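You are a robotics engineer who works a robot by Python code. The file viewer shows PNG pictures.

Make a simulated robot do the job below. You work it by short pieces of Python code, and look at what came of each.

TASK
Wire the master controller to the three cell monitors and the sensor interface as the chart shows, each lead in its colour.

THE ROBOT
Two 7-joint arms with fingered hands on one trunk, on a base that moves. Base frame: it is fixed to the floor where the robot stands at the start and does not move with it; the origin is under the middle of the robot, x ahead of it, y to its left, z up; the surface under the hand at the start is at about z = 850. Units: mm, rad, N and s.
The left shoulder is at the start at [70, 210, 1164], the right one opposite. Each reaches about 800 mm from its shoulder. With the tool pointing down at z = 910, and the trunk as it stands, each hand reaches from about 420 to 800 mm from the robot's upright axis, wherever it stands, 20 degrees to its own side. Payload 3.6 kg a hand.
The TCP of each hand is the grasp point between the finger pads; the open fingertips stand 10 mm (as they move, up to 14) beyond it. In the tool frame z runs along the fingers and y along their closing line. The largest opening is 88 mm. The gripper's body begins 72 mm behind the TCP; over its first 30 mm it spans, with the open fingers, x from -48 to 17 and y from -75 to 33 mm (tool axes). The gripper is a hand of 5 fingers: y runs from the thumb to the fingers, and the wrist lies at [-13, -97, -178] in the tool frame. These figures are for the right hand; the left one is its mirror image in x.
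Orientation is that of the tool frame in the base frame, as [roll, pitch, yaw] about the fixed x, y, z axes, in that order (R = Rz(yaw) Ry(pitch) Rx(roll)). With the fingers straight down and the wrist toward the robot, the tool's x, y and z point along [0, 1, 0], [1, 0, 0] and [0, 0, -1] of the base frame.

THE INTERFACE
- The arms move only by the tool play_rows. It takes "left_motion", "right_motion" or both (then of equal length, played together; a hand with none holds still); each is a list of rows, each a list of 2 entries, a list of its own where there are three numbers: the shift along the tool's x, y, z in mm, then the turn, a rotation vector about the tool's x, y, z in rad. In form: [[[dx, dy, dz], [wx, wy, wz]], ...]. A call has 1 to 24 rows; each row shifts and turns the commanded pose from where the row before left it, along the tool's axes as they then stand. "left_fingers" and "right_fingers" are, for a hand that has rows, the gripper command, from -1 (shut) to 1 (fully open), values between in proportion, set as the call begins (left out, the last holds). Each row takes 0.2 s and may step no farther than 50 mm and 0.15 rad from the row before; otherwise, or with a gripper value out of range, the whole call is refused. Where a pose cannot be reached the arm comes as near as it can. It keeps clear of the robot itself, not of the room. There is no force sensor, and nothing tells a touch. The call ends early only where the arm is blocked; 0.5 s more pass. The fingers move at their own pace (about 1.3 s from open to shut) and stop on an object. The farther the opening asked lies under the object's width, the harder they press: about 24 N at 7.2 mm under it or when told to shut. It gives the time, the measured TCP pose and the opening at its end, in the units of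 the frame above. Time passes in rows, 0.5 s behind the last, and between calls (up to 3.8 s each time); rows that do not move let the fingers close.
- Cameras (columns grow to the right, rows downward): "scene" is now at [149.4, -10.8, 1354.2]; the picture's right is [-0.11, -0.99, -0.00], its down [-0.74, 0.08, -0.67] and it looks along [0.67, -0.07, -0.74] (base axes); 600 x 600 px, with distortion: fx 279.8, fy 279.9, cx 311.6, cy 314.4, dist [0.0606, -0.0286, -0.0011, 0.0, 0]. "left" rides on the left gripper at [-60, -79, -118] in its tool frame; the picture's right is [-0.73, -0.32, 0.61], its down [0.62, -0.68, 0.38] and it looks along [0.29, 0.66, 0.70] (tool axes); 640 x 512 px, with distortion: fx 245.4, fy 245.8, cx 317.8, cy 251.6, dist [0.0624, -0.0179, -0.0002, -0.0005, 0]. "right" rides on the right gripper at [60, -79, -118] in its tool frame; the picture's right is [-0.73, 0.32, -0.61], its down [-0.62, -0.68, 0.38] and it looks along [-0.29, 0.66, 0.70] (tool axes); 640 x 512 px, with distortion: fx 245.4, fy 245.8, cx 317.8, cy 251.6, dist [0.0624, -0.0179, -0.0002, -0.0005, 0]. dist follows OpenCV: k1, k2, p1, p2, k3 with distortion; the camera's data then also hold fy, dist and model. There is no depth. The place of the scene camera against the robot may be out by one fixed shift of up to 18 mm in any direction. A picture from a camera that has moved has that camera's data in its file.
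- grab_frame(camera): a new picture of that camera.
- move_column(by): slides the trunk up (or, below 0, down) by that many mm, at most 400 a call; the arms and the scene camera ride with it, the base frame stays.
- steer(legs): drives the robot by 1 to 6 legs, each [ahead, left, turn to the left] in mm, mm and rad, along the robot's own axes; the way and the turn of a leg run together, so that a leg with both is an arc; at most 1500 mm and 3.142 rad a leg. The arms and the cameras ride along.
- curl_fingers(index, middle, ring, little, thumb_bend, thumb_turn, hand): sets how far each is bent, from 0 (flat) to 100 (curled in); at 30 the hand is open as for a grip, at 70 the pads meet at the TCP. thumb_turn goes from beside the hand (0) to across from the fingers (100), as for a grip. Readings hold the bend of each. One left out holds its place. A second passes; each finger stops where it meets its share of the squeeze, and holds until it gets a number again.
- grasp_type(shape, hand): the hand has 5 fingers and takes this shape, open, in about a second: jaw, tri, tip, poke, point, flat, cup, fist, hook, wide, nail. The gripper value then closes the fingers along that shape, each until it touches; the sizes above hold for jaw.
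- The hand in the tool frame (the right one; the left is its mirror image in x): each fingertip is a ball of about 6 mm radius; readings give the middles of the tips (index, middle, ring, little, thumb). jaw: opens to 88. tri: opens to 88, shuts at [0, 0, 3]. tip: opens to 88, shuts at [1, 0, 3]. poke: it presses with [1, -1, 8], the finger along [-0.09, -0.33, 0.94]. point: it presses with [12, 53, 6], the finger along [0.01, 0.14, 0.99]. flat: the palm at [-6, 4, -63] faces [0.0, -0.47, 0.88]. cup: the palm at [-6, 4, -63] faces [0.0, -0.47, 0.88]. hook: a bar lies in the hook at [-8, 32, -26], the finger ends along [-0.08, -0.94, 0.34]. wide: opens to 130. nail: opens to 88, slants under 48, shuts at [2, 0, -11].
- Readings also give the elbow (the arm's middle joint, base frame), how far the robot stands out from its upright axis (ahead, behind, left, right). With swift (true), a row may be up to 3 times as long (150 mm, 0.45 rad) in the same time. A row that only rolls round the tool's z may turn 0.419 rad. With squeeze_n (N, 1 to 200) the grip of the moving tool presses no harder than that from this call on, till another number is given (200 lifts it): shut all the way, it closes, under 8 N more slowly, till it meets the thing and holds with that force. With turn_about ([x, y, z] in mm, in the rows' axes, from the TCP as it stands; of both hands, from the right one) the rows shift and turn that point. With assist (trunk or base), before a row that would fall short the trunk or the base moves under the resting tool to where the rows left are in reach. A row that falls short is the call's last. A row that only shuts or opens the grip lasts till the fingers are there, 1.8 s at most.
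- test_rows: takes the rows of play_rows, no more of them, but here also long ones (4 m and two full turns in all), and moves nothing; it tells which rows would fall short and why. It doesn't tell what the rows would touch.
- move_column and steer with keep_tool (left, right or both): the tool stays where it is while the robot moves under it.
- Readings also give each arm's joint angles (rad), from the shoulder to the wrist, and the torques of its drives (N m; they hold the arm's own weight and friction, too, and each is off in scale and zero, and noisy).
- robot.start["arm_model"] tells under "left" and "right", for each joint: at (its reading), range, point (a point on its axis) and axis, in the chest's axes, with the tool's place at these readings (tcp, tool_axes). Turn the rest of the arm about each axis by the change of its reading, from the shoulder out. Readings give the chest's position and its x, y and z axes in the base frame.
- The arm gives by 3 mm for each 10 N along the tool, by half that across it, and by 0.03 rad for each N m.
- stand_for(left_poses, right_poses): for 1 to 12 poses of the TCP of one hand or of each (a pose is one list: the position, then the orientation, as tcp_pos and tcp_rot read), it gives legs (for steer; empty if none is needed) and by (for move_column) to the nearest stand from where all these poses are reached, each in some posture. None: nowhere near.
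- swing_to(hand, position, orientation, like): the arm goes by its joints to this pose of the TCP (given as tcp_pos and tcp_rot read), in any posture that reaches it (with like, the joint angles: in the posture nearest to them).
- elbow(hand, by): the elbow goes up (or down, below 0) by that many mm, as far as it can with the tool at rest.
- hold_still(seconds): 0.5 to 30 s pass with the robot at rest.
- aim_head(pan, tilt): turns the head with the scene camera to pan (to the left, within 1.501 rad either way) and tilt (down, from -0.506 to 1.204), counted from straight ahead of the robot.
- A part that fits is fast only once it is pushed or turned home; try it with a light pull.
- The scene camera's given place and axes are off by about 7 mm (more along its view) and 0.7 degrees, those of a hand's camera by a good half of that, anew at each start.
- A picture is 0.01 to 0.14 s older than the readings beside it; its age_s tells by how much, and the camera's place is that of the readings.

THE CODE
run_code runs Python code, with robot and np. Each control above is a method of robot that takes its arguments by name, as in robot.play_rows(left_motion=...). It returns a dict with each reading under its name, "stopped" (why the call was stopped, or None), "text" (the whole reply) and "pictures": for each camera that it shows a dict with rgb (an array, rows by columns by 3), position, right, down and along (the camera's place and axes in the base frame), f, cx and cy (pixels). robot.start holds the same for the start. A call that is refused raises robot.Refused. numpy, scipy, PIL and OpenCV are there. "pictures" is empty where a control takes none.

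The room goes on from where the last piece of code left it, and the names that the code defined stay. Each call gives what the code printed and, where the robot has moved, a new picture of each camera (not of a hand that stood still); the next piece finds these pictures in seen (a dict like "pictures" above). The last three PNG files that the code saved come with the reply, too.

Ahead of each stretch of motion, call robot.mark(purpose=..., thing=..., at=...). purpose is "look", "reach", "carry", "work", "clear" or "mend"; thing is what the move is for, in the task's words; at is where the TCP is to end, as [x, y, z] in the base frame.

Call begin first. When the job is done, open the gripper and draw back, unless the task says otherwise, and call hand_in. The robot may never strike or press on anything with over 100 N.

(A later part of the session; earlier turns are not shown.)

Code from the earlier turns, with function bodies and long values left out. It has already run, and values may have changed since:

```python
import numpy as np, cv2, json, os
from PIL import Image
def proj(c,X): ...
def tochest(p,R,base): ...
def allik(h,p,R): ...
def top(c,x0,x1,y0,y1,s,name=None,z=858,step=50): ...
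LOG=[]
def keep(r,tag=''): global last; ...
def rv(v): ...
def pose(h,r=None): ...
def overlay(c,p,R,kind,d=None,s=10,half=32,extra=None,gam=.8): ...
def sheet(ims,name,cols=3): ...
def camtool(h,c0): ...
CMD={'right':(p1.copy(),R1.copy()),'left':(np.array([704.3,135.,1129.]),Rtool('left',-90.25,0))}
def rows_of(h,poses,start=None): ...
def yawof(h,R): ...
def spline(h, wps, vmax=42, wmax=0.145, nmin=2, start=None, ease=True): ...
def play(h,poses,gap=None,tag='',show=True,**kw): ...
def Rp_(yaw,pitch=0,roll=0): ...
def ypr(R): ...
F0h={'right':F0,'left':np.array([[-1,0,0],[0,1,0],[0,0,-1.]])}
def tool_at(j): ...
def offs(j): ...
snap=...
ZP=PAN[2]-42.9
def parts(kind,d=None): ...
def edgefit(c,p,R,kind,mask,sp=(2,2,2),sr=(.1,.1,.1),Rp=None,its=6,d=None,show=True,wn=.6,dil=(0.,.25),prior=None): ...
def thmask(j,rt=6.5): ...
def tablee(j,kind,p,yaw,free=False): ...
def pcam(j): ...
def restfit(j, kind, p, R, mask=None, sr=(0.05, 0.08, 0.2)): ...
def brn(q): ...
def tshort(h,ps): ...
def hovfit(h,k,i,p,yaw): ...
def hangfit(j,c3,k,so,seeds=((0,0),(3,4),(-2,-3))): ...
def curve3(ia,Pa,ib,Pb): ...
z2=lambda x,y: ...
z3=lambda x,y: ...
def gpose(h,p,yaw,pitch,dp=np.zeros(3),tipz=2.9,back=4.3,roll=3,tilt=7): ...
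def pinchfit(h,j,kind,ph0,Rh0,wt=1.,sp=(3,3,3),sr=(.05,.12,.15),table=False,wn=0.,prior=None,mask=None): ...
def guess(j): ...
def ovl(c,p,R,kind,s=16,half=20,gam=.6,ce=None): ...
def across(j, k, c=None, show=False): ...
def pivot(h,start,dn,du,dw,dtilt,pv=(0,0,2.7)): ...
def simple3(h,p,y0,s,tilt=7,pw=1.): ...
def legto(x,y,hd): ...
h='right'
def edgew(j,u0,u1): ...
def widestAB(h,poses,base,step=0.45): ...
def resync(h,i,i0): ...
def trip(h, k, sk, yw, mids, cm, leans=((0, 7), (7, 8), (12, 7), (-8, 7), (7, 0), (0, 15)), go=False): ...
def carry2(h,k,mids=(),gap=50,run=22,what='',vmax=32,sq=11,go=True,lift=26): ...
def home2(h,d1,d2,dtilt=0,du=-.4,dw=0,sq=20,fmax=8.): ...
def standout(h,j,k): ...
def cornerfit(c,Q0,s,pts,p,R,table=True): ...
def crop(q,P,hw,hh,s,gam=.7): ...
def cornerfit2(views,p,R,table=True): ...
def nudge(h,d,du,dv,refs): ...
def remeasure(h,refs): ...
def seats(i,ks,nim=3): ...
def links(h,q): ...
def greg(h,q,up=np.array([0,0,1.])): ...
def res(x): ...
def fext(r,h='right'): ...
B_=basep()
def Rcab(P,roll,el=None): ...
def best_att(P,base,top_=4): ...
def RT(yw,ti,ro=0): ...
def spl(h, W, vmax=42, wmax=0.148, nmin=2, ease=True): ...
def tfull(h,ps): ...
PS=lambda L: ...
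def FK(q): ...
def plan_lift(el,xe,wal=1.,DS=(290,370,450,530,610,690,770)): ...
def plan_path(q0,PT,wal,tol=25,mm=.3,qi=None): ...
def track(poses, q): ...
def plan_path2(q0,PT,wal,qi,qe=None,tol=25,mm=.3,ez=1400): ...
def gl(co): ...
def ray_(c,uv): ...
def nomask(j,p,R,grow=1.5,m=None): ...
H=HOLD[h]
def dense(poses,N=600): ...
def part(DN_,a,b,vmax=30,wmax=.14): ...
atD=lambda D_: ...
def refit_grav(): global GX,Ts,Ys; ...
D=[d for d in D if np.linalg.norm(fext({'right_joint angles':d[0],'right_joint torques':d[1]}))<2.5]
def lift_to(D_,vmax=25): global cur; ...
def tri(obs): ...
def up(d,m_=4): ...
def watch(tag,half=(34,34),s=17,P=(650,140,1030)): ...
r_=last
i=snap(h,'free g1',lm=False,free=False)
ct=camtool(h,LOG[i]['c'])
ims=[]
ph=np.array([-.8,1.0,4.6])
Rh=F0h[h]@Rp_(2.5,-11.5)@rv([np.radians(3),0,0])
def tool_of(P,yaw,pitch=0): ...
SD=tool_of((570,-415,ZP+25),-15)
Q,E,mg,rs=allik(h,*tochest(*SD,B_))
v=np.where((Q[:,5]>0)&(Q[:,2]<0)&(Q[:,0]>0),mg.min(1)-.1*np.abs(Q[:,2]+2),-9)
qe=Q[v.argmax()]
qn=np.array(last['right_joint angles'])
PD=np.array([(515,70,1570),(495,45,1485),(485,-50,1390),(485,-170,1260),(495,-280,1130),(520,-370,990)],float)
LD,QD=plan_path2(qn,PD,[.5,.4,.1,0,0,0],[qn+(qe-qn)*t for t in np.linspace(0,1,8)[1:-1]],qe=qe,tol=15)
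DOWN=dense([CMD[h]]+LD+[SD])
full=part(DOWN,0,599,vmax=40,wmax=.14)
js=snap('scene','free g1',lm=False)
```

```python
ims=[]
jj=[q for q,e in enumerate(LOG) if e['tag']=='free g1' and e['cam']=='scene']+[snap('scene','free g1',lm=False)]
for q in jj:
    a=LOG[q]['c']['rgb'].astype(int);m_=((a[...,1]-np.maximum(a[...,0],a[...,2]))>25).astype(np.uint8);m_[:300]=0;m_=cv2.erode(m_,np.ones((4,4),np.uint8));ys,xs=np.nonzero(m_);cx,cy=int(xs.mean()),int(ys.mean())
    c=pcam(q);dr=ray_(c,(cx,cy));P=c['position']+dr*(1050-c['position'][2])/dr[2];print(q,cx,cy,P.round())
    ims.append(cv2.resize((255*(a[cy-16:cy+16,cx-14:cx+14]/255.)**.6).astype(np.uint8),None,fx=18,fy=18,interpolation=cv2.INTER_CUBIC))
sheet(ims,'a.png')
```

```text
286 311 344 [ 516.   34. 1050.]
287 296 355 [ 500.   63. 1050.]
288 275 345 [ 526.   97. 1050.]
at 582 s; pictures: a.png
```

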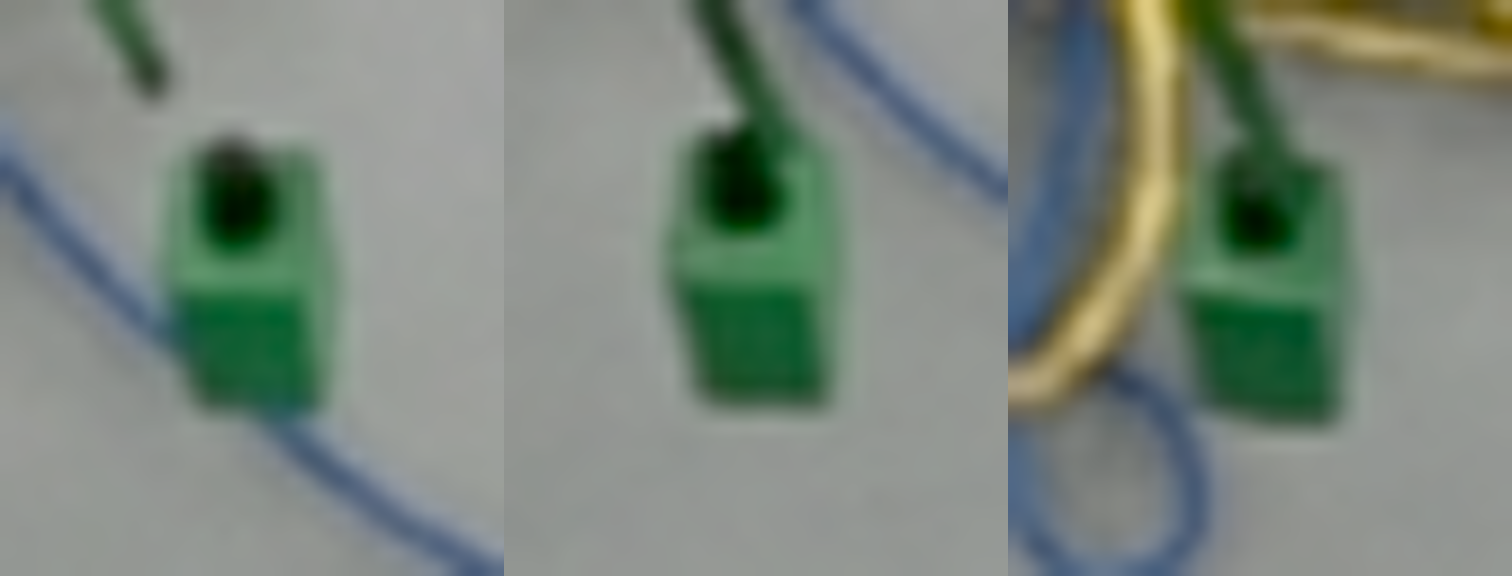

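```python
robot.mark(purpose='carry',thing='green lead to SENSORS AMPS',at=[570,-415,862])
zz=DOWN[0][:,2];k1=int(np.argmax(zz<1400))
ps=part(DOWN,0,k1,vmax=27)[:-1]+part(DOWN,k1-8,599,vmax=40,wmax=.14)
rr=np.array(rows_of(h,ps));print(len(ps),np.linalg.norm(rr[:,0],axis=1).round().tolist())
t=tshort(h,ps[:24]);t2=tshort(h,ps[1::2]+[ps[-1]]);print(t,t2)
if t=='OK' and t2=='OK' and np.linalg.norm(rr[:,0],axis=1).max()<49.5 and np.linalg.norm(rr[:,1],axis=1).max()<.1495:
    r=play(h,ps,gap=0,squeeze_n=14,tag='low g1');i=snap(h,'low g1');js=snap('scene','low g1',lm=False);top(pcam(js),350,800,-520,250,1.7,'a.png');print(fext(r),offs(i)[0])
```

```text
34 [17.0, 26.0, 24.0, 25.0, 26.0, 25.0, 24.0, 26.0, 25.0, 24.0, 25.0, 25.0, 25.0, 36.0, 35.0, 35.0, 35.0, 35.0, 36.0, 36.0, 36.0, 36.0, 35.0, 40.0, 38.0, 40.0, 34.0, 27.0, 24.0, 23.0, 21.0, 17.0, 15.0, 6.0]
OK OK
t 591.3 stop None | read-cmd [0.48 4.21 1.83] [-0.05  0.23  0.13] gap 12.8 
  q [1.038, 1.157, -1.77, 1.602, -2.428, 1.403, -0.393] tau [9.15, 5.1, 4.68, 0.34, -0.36, 0.49, 0.09] 
  tips [[8.5, 12.2, 2.9], [-7.7, 12.2, 3.8], [0.0, -11.8, 1.0]] chest [158.7, 86.4, 1323.2]
[ 0.09 -0.33  0.97] [0.26 2.39 0.98]
at 591 s; pictures: scene, right, a.png
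```

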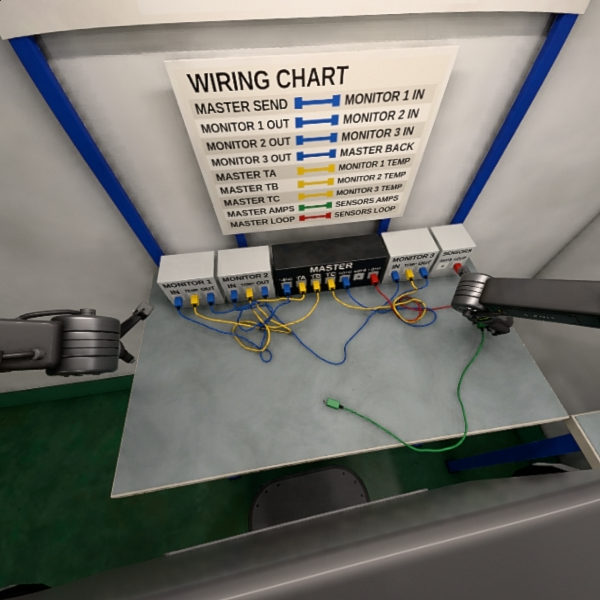

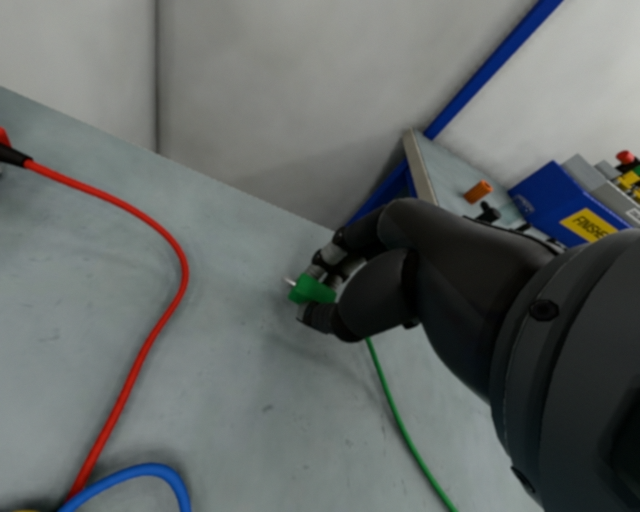

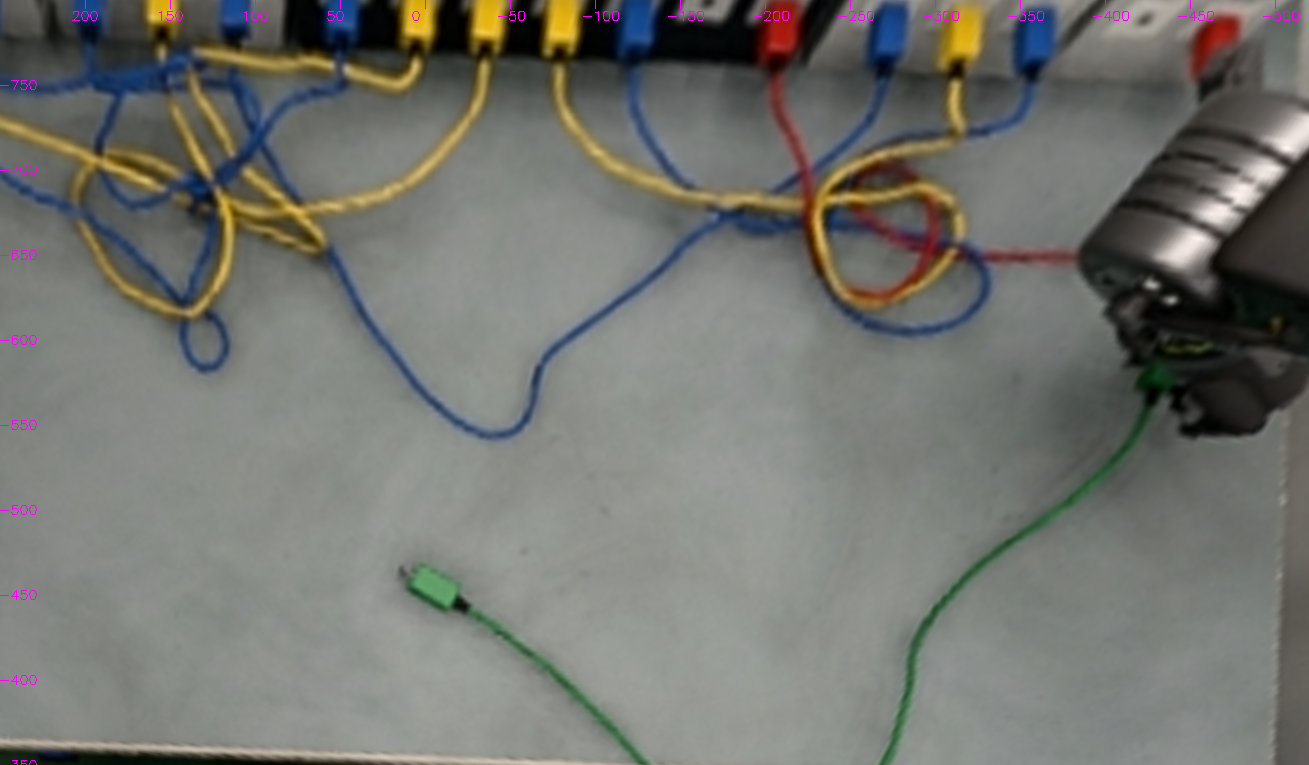

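```python
ct=camtool(h,LOG[i]['c']);ims=[]
for dy,dp_ in ((0,0),(4,4),(-3,-4)):
    p,R,I=edgefit(ct,ph,Rh@Rp_(dy,dp_),'p',thmask(i),sp=(3,.8,2),sr=(.05,.15,.1),dil=(.3,.15),its=9);ims.append(I['im'])
    print(p,ypr(F0h[h].T@R),'rms %.2f'%I['rms'],'tip',p+R[:,0]*23,np.round((np.array(last['right_fingertips'])[[0,1,4]]-p)@R,1).tolist())
sheet(ims,'a.png');print(yawof(h,CMD[h][1]),ypr(CMD[h][1]@F0h[h]))
```

```text
[-0.31  1.68  4.55] [ 3.59 -7.07  3.61] rms 0.37 tip [22.47  0.25  7.38] [[7.9, -10.9, 3.3], [-8.1, -10.0, 0.4], [0.7, 13.6, 2.8]]
[-0.27  1.59  4.4 ] [ 4.99 -4.78  3.74] rms 0.37 tip [22.56 -0.4   6.31] [[7.7, -11.2, 2.9], [-8.3, -9.9, 0.5], [1.1, 13.5, 2.6]]
[-0.37  1.69  4.57] [ -0.85 -13.5    2.59] rms 0.38 tip [21.99  2.02  9.93] [[8.4, -10.2, 4.2], [-7.2, -10.7, -0.4], [-0.7, 13.6, 2.9]]
-16.93852006703227 [-16.94  11.61  -2.55]
at 591 s; pictures: a.png
```

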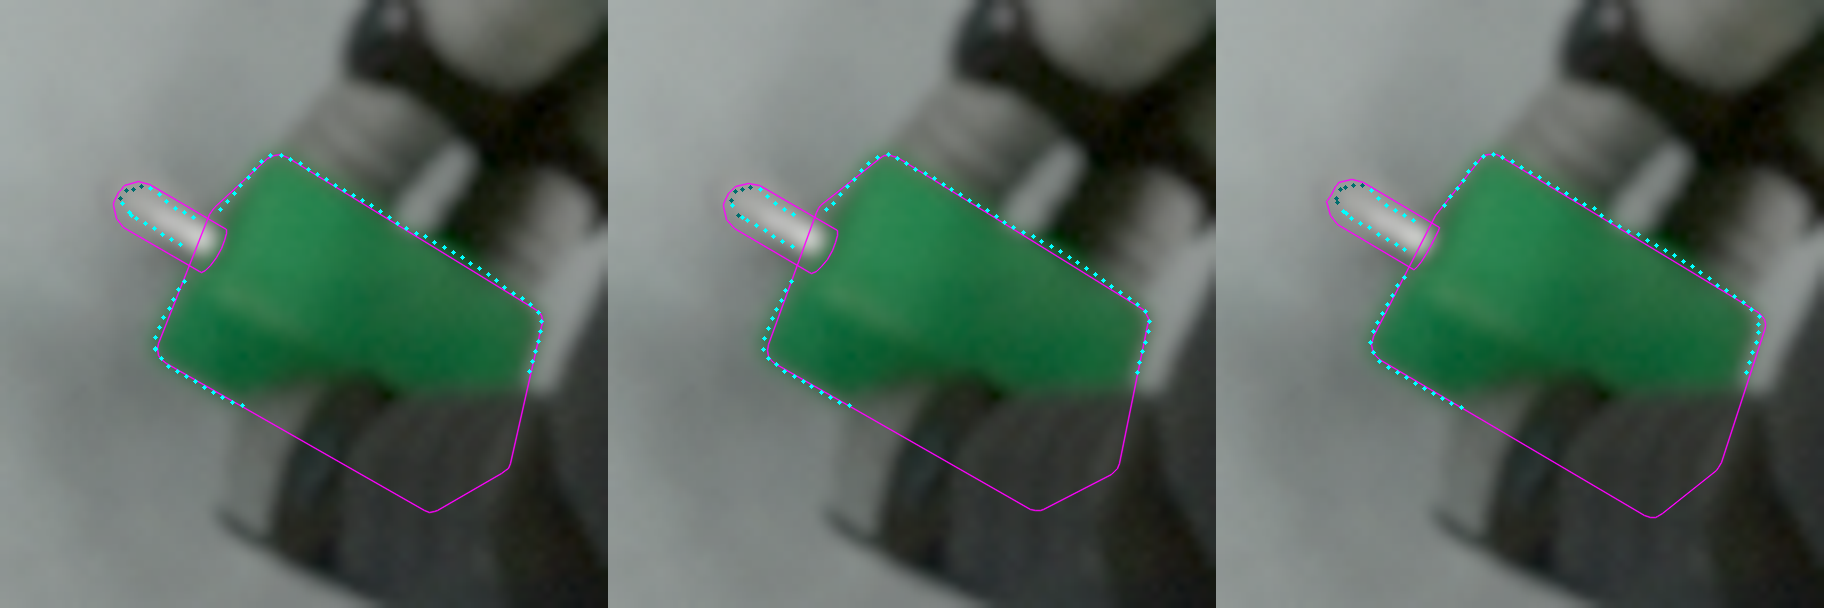

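```python
robot.mark(purpose='mend',thing='green plug, fresh grip after it slid in the pinch',at=[567,-414,860])
ph=np.array([-.4,1.4,4.4]);Rh=F0h[h]@Rp_(2.5,-9.5)@rv([np.radians(3),0,0]);p,R=tool_of((570,-415,ZP+.3),-15);g=(p-[.3,2.4,.9],R)
ps=spline(h,[g],vmax=12,nmin=3);print(tshort(h,ps));r=play(h,ps,tag='lay g1',show=False);print(fext(r))
r=play(h,[CMD[h]],gap=21,tag='open g1');print(fext(r));i=snap(h,'open g1',free=False)
pw,Rw,I=tablee(i,'p',np.array([570,-415,ZP]),-15);pt,Rt=tool_at(i);print(pw,ypr(Rw),'rms %.2f'%I['rms'],'in hand',Rt.T@(pw-pt),ypr(F0h[h].T@Rt.T@Rw),offs(i)[0])
p_,R_,I2=restfit(i,'p',pw,Rw);sheet([I['im'],I2['im']],'a.png')
```

```text
OK
[0.1  0.15 0.29]
t 593.7 stop None | read-cmd [1.15 2.47 0.62] [ 0.03  0.27 -0.11] gap 19.9 
  q [1.114, 1.084, -1.936, 1.497, -2.358, 1.318, -0.375] tau [8.88, 4.63, 4.42, 0.1, -0.29, 0.45, 0.06] 
  tips [[7.5, 15.5, 3.3], [-7.3, 15.8, 3.0], [0.0, -16.7, 1.4]] chest [159.0, 86.5, 1322.7]
[ 0.06 -0.35  0.34]
[ 570.83 -415.53  856.75] [-21.14   0.    -0.  ] rms 0.43 in hand [-0.29  2.2   4.37] [-3.63 -9.53  2.11] [1.29 2.67 0.51]
[ 571.89 -413.88  859.09] [-12.08  12.01  -1.35] rms 0.37 in hand [0.62 0.42 2.06] [4.79 2.9  2.21] tips [[5.5, -15.7, -0.9], [-9.2, -14.7, 0.1], [0.8, 17.1, -0.0]]
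at 594 s; pictures: scene, right, a.png
```

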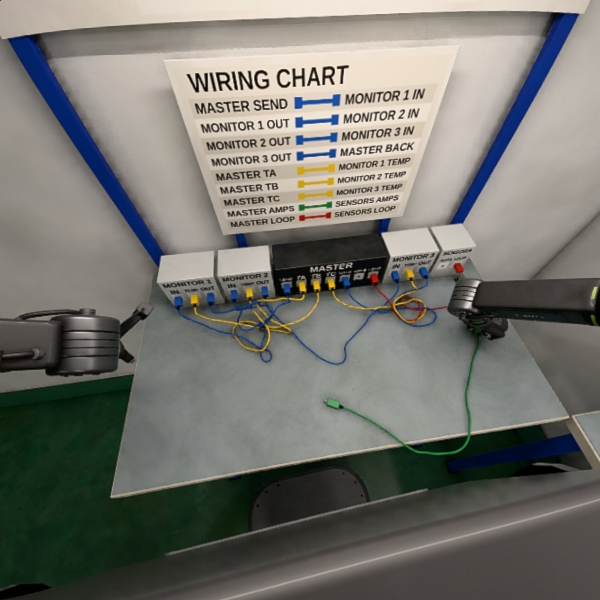

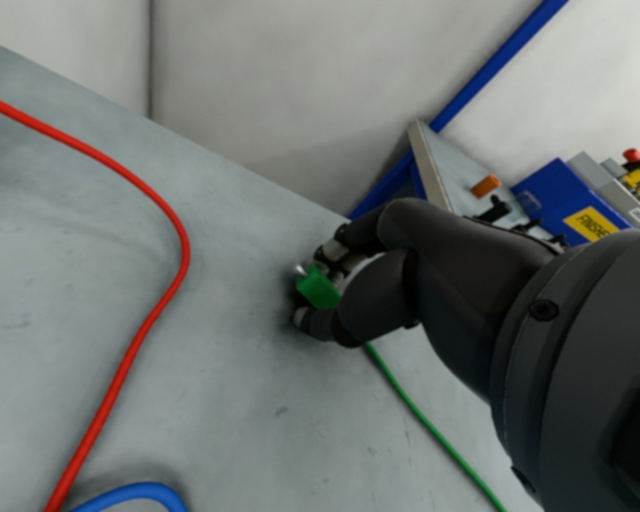

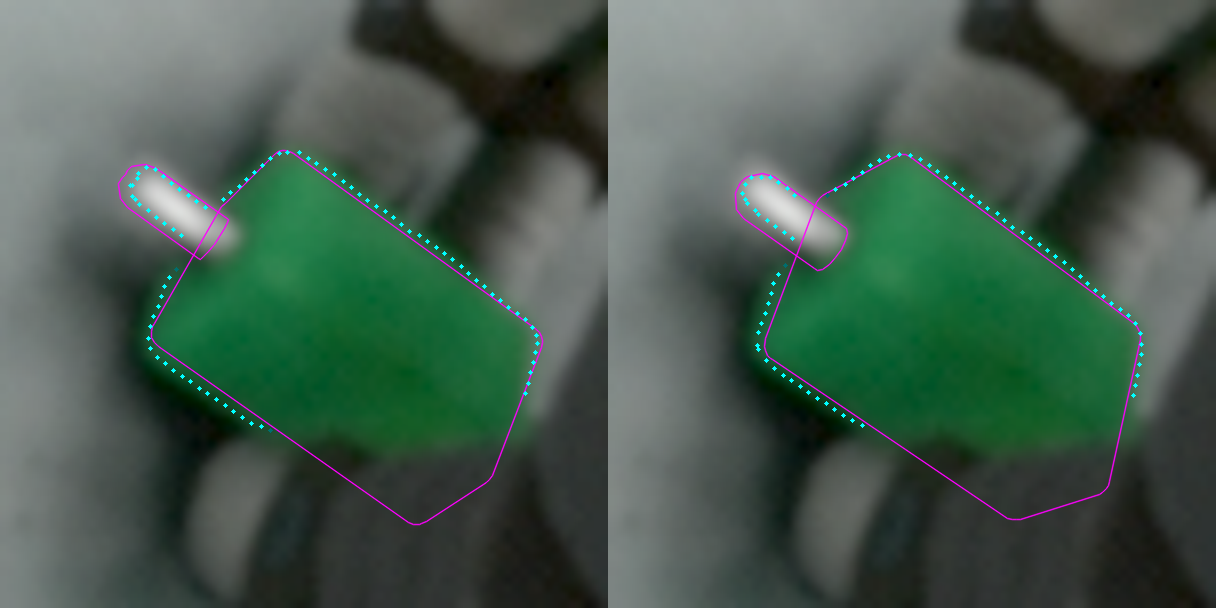

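```python
iO=i;ims=[]
def freefit(j,p,R):
    c=pcam(j);p=np.array(p,float)
    for it in range(4):
        p[2]+=850.75-min((V_@R.T+p)[:,2].min() for V_ in parts('p'));p,R,I=edgefit(c,p,R,'p',thmask(j),sp=(4,4,.2),sr=(.2,.2,.2),dil=(.3,.1),its=6)
    pt,Rt=tool_at(j);T=np.array(LOG[j]['r']['right_fingertips'])[[0,1,4]]@Rt.T+pt;print(p,ypr(R),'rms %.2f dil %.2f'%(I['rms'],I['dil']),'in hand',Rt.T@(p-pt),np.round((T-p)@R,1).tolist());return p,R,I
for ro in (-20,0,20):
    p_,R_,I=freefit(i,pw,Rp_(-17,3)@rv([np.radians(ro),0,0]));ims.append(I['im'])
sheet(ims,'a.png');Image.fromarray(crop(i,pw,32,32,16,gam=.5)).save('b.png')
js=snap('scene','open g1',lm=False);Image.fromarray(crop(js,pw,24,30,18,gam=.6)).save('c.png')
```

```text
[ 572.94 -412.76  860.95] [-8.87 16.01 -8.39] rms 0.36 dil 0.36 in hand [ 1.58 -0.87  0.26] [[3.3, -16.7, -4.7], [-11.3, -15.2, -2.5], [0.4, 15.9, 0.0]]
[ 572.67 -413.02  860.51] [-9.72 15.23 -6.71] rms 0.35 dil 0.36 in hand [ 1.33 -0.56  0.68] [[3.9, -16.5, -3.9], [-10.7, -15.1, -1.9], [0.5, 16.2, 0.0]]
[ 572.65 -413.04  860.48] [-9.52 15.29 -6.89] rms 0.35 dil 0.36 in hand [ 1.31 -0.54  0.72] [[3.9, -16.5, -3.9], [-10.7, -15.1, -1.9], [0.6, 16.2, 0.1]]
at 594 s; pictures: a.png, b.png, c.png
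```

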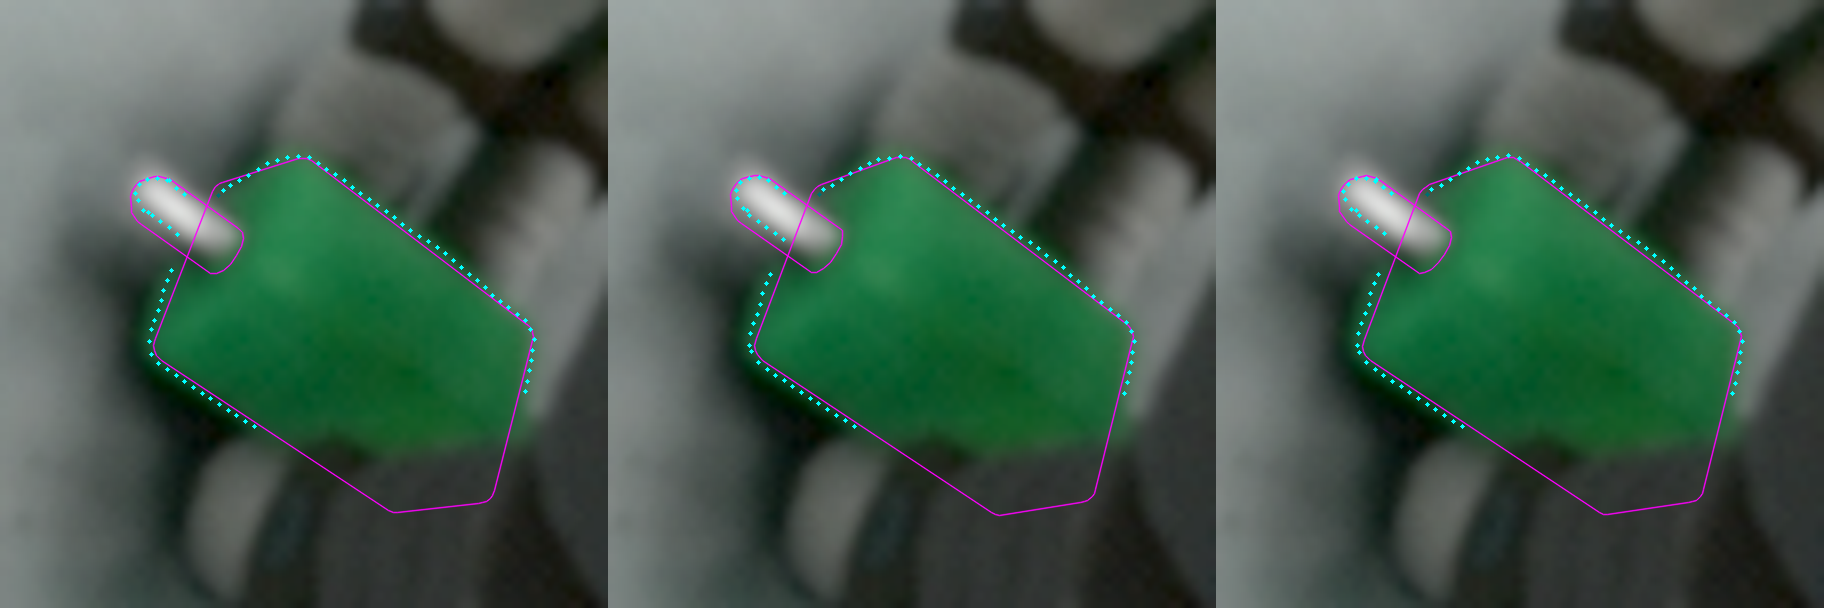

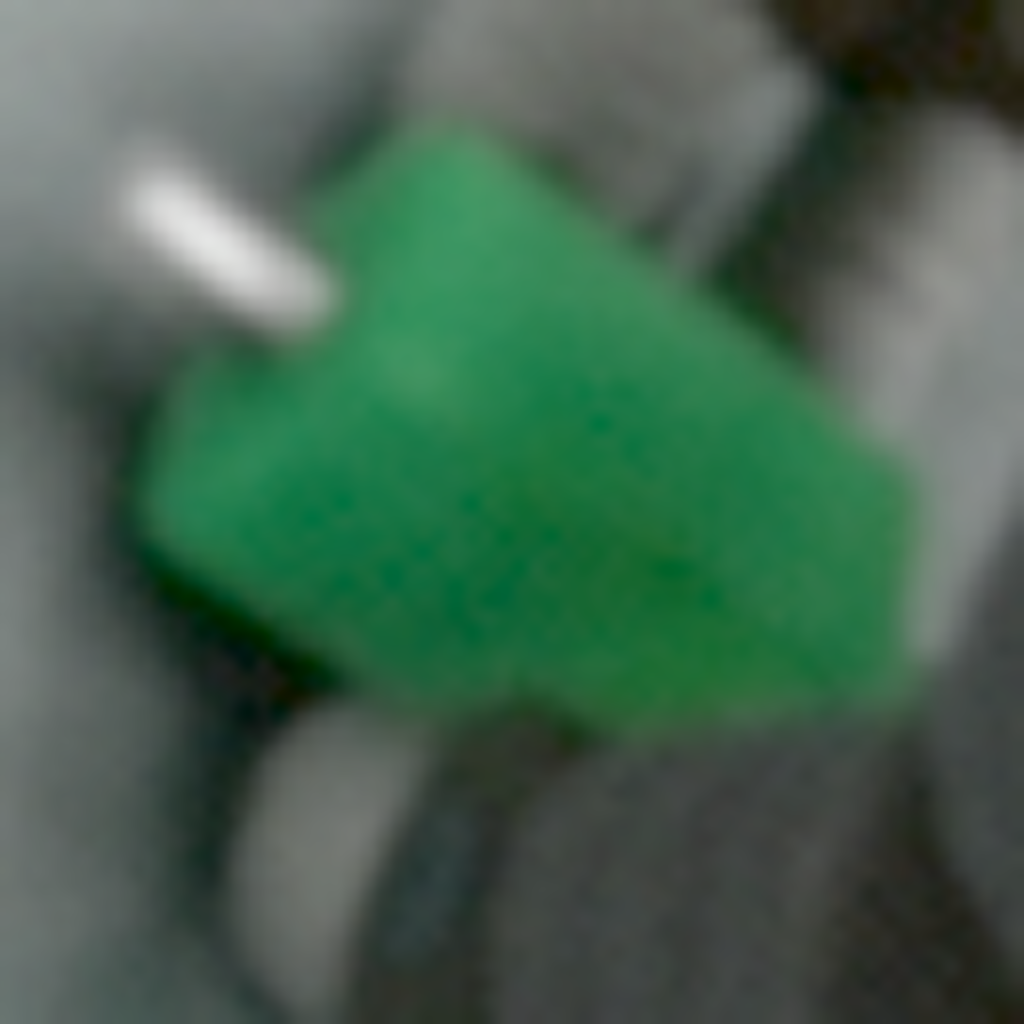

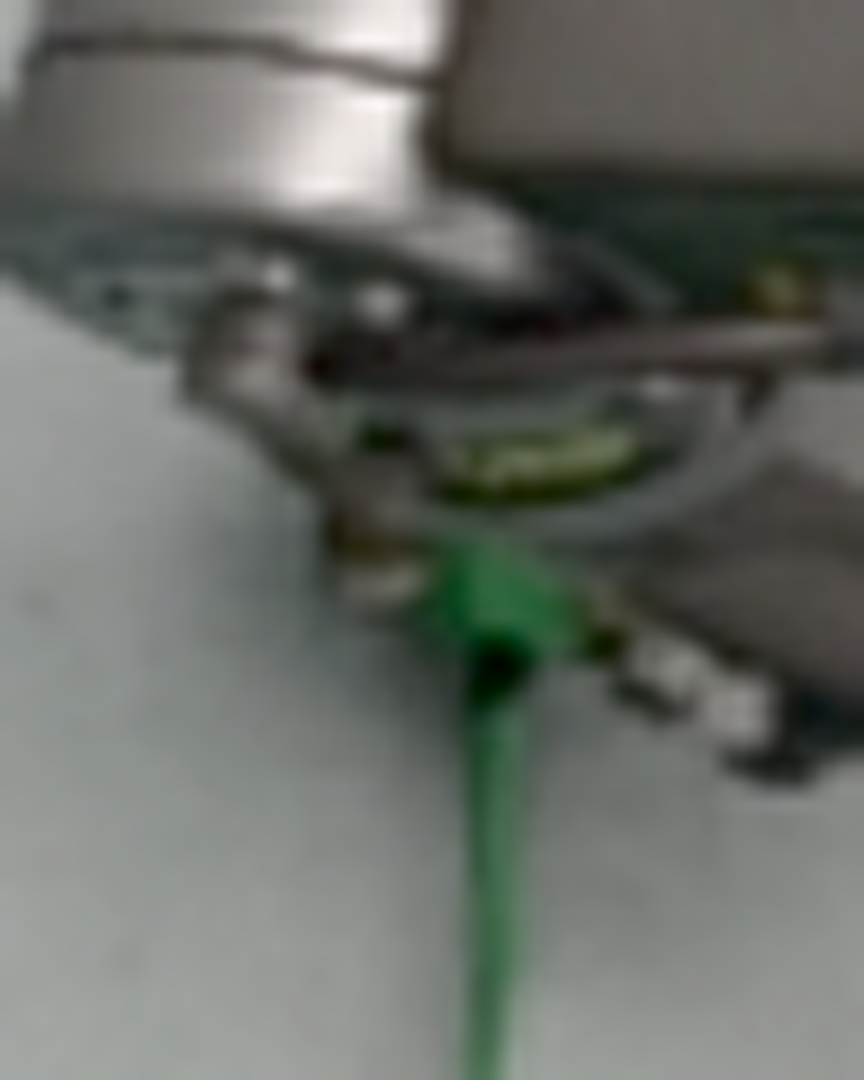

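```python
Q0o=proj(LOG[iO]['c'],pw)[0].astype(int)-32;a,b,d=13.7,7.7,5.7;ims=[];sol=[]
px=[(445,128),(410,370),(145,525),(320,210),(915,480),(160,190),(305,310)]
for nm,V_,ro in (('top',[(a,-b,d),(a,b,d),(a,b,-d),(a,-b,-d),(-a,-b,d),(21,0,0),(14,0,0)],28),('side',[(a,-b,-d),(a,-b,d),(a,b,d),(a,b,-d),(-a,-b,-d),(21,0,0),(14,0,0)],-65)):
    p_,R_,r=cornerfit2([(pcam(iO),Q0o,16,list(zip(V_,px)))],pw,Rp_(-15)@rv([np.radians(ro),0,0]));print(nm,p_,ypr(R_),r);sol.append((p_,R_))
    p2_,R2_,I=freefit(iO,p_,R_);ims+=[I['im']]
    ims.append(overlay(pcam(js),p_,R_,'p',s=20,half=15,gam=.6))
sheet(ims,'a.png',2)
```

```text
top [ 571.99 -413.6   860.16] [-14.86  12.34   7.95] [ 0.7 -1.5 -2.3  1.3  2.1 -0.9 -3.   1.   0.6  0.5  1.3  0.3  0.6 -0.7 -0.  -0.2 -0.1  0. ]
[ 572.71 -412.97  860.59] [-9.62 15.38 -6.93] rms 0.35 dil 0.36 in hand [ 1.37 -0.62  0.61] [[3.8, -16.6, -4.0], [-10.8, -15.2, -2.0], [0.5, 16.1, -0.0]]
side [ 572.4  -413.87  861.15] [-10.93  11.36 -94.06] [ 1.8 -0.1 -1.3  0.3  0.6 -2.9 -4.7  1.9  3.6  0.2  0.4  0.9  0.1 -0.6 -0.5 -0.2 -0.1 -0.1]
[ 574.58 -411.57  863.36] [ -4.83  20.3  -80.42] rms 0.29 dil 0.29 in hand [ 3.17 -2.39 -1.99] [[-0.3, 0.6, -19.1], [-14.5, -1.9, -15.8], [-1.0, 6.8, 13.4]]
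at 594 s; pictures: a.png
```

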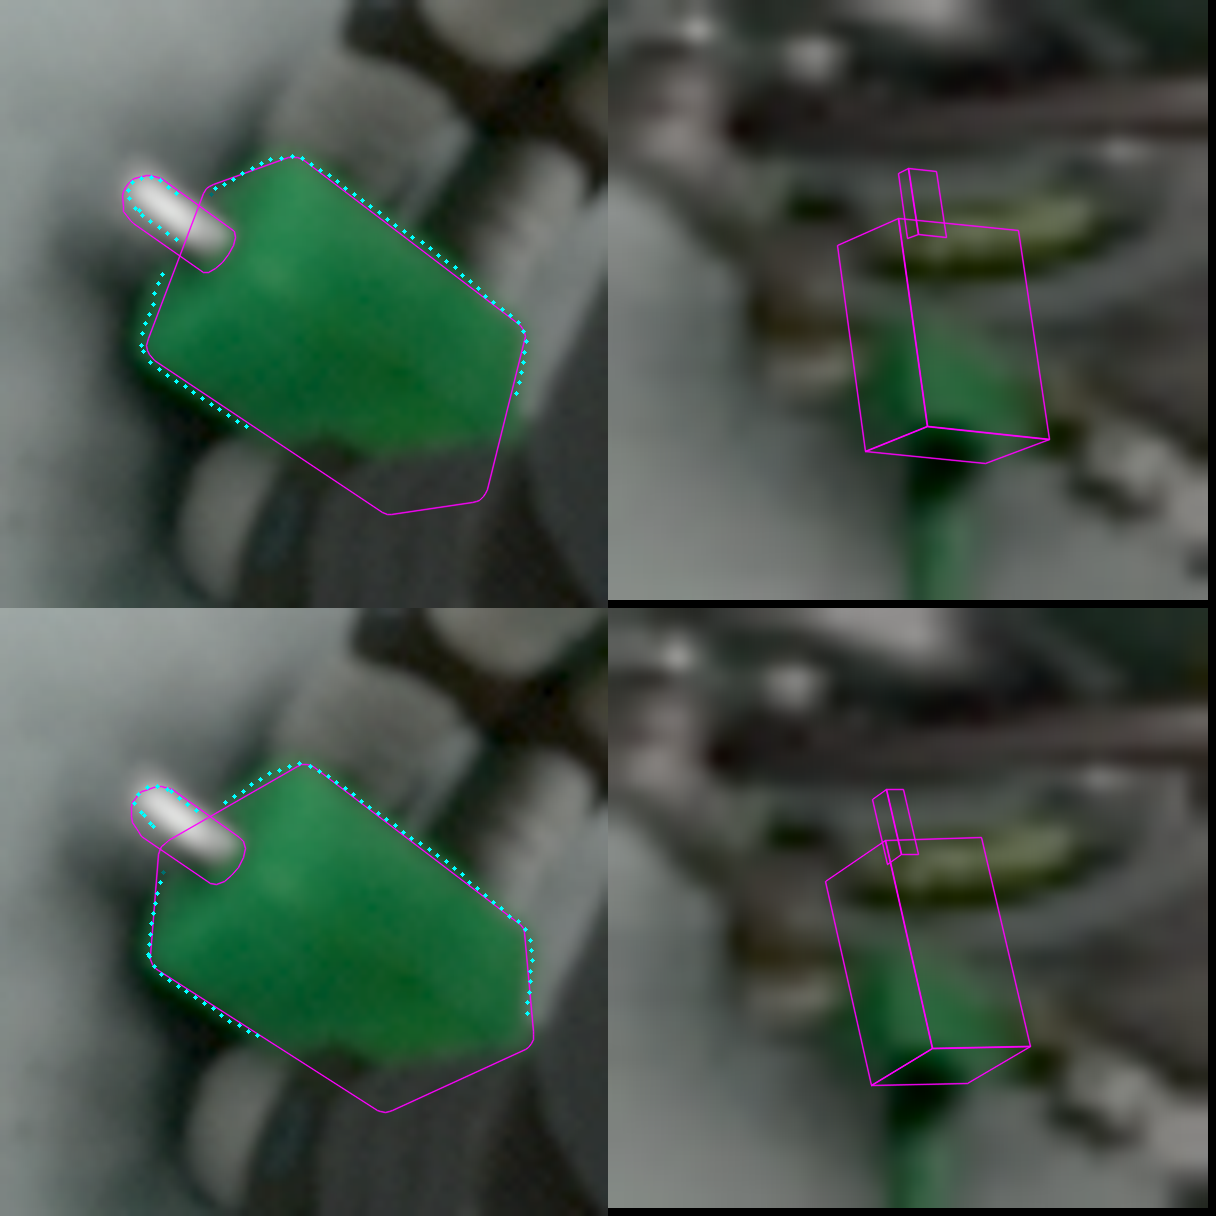

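```python
P1=np.array([572.1,-413.6,860.0]);dp=np.array([1.3,2.6,.5]);g=gpose(h,P1+[0,0,1.2],-13,12,dp,back=4.)
ps=spline(h,[g],vmax=4,nmin=3);t=tshort(h,ps);print(t,len(ps),g[0]-CMD[h][0])
r=play(h,ps,tag='shift g1',show=False);i=snap(h,'shift g1',free=False);print(fext(r))
p_,R_,I0=restfit(i,'p',P1,Rp_(-14,11));pt,Rt=tool_at(i);xh=Rt.T@(p_-pt)
if 2.8<xh[0]<5.6:
    r=play(h,[CMD[h]],gap=0,squeeze_n=7,tag='close g1');print(fext(r));i=snap(h,'closed g1',free=False);ims=[I0['im']]
    for pi_ in (5,12):
        p_,R_,I=restfit(i,'p',P1,Rp_(-13,pi_));ims.append(I['im'])
    sheet(ims,'a.png')
else: sheet([I0['im']],'a.png')
```

```text
OK 3 [-3.75  0.81  2.12]
[-0.47  0.37  1.53]
[ 572.42 -414.72  859.16] [-33.85  11.12   0.45] rms 0.33 in hand [4.05 0.22 4.79] [-20.2   -7.48  -3.17] tips [[7.5, -14.1, 1.7], [-5.5, -18.6, 0.1], [-10.5, 15.2, 2.1]]
t 597.5 stop None | read-cmd [ 1.4   2.56 -0.41] [-0.05  0.34 -0.16] gap 13.6 
  q [1.075, 1.145, -1.96, 1.618, -2.585, 1.279, -0.187] tau [7.9, 4.71, 4.3, 0.45, -0.3, 0.41, 0.09] 
  tips [[8.4, 13.0, 3.4], [-7.1, 11.2, 2.9], [-0.4, -13.0, 1.8]] chest [158.9, 86.4, 1322.7]
[ 0.28 -0.12  0.11]
[ 572.45 -415.47  858.27] [-27.48   7.14   0.11] rms 0.35 in hand [3.86 1.12 5.73] [-14.   -11.74  -1.45] tips [[6.6, -10.5, 3.5], [-8.6, -12.5, 0.8], [-8.2, 12.6, 2.6]]
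[ 572.68 -414.44  859.68] [-22.22  14.17   0.12] rms 0.36 in hand [4.3  0.14 4.33] [-8.7  -4.77  0.29] tips [[5.9, -12.1, 1.5], [-9.7, -12.6, 0.7], [-6.8, 12.3, 1.9]]
at 598 s; pictures: scene, right, a.png
```

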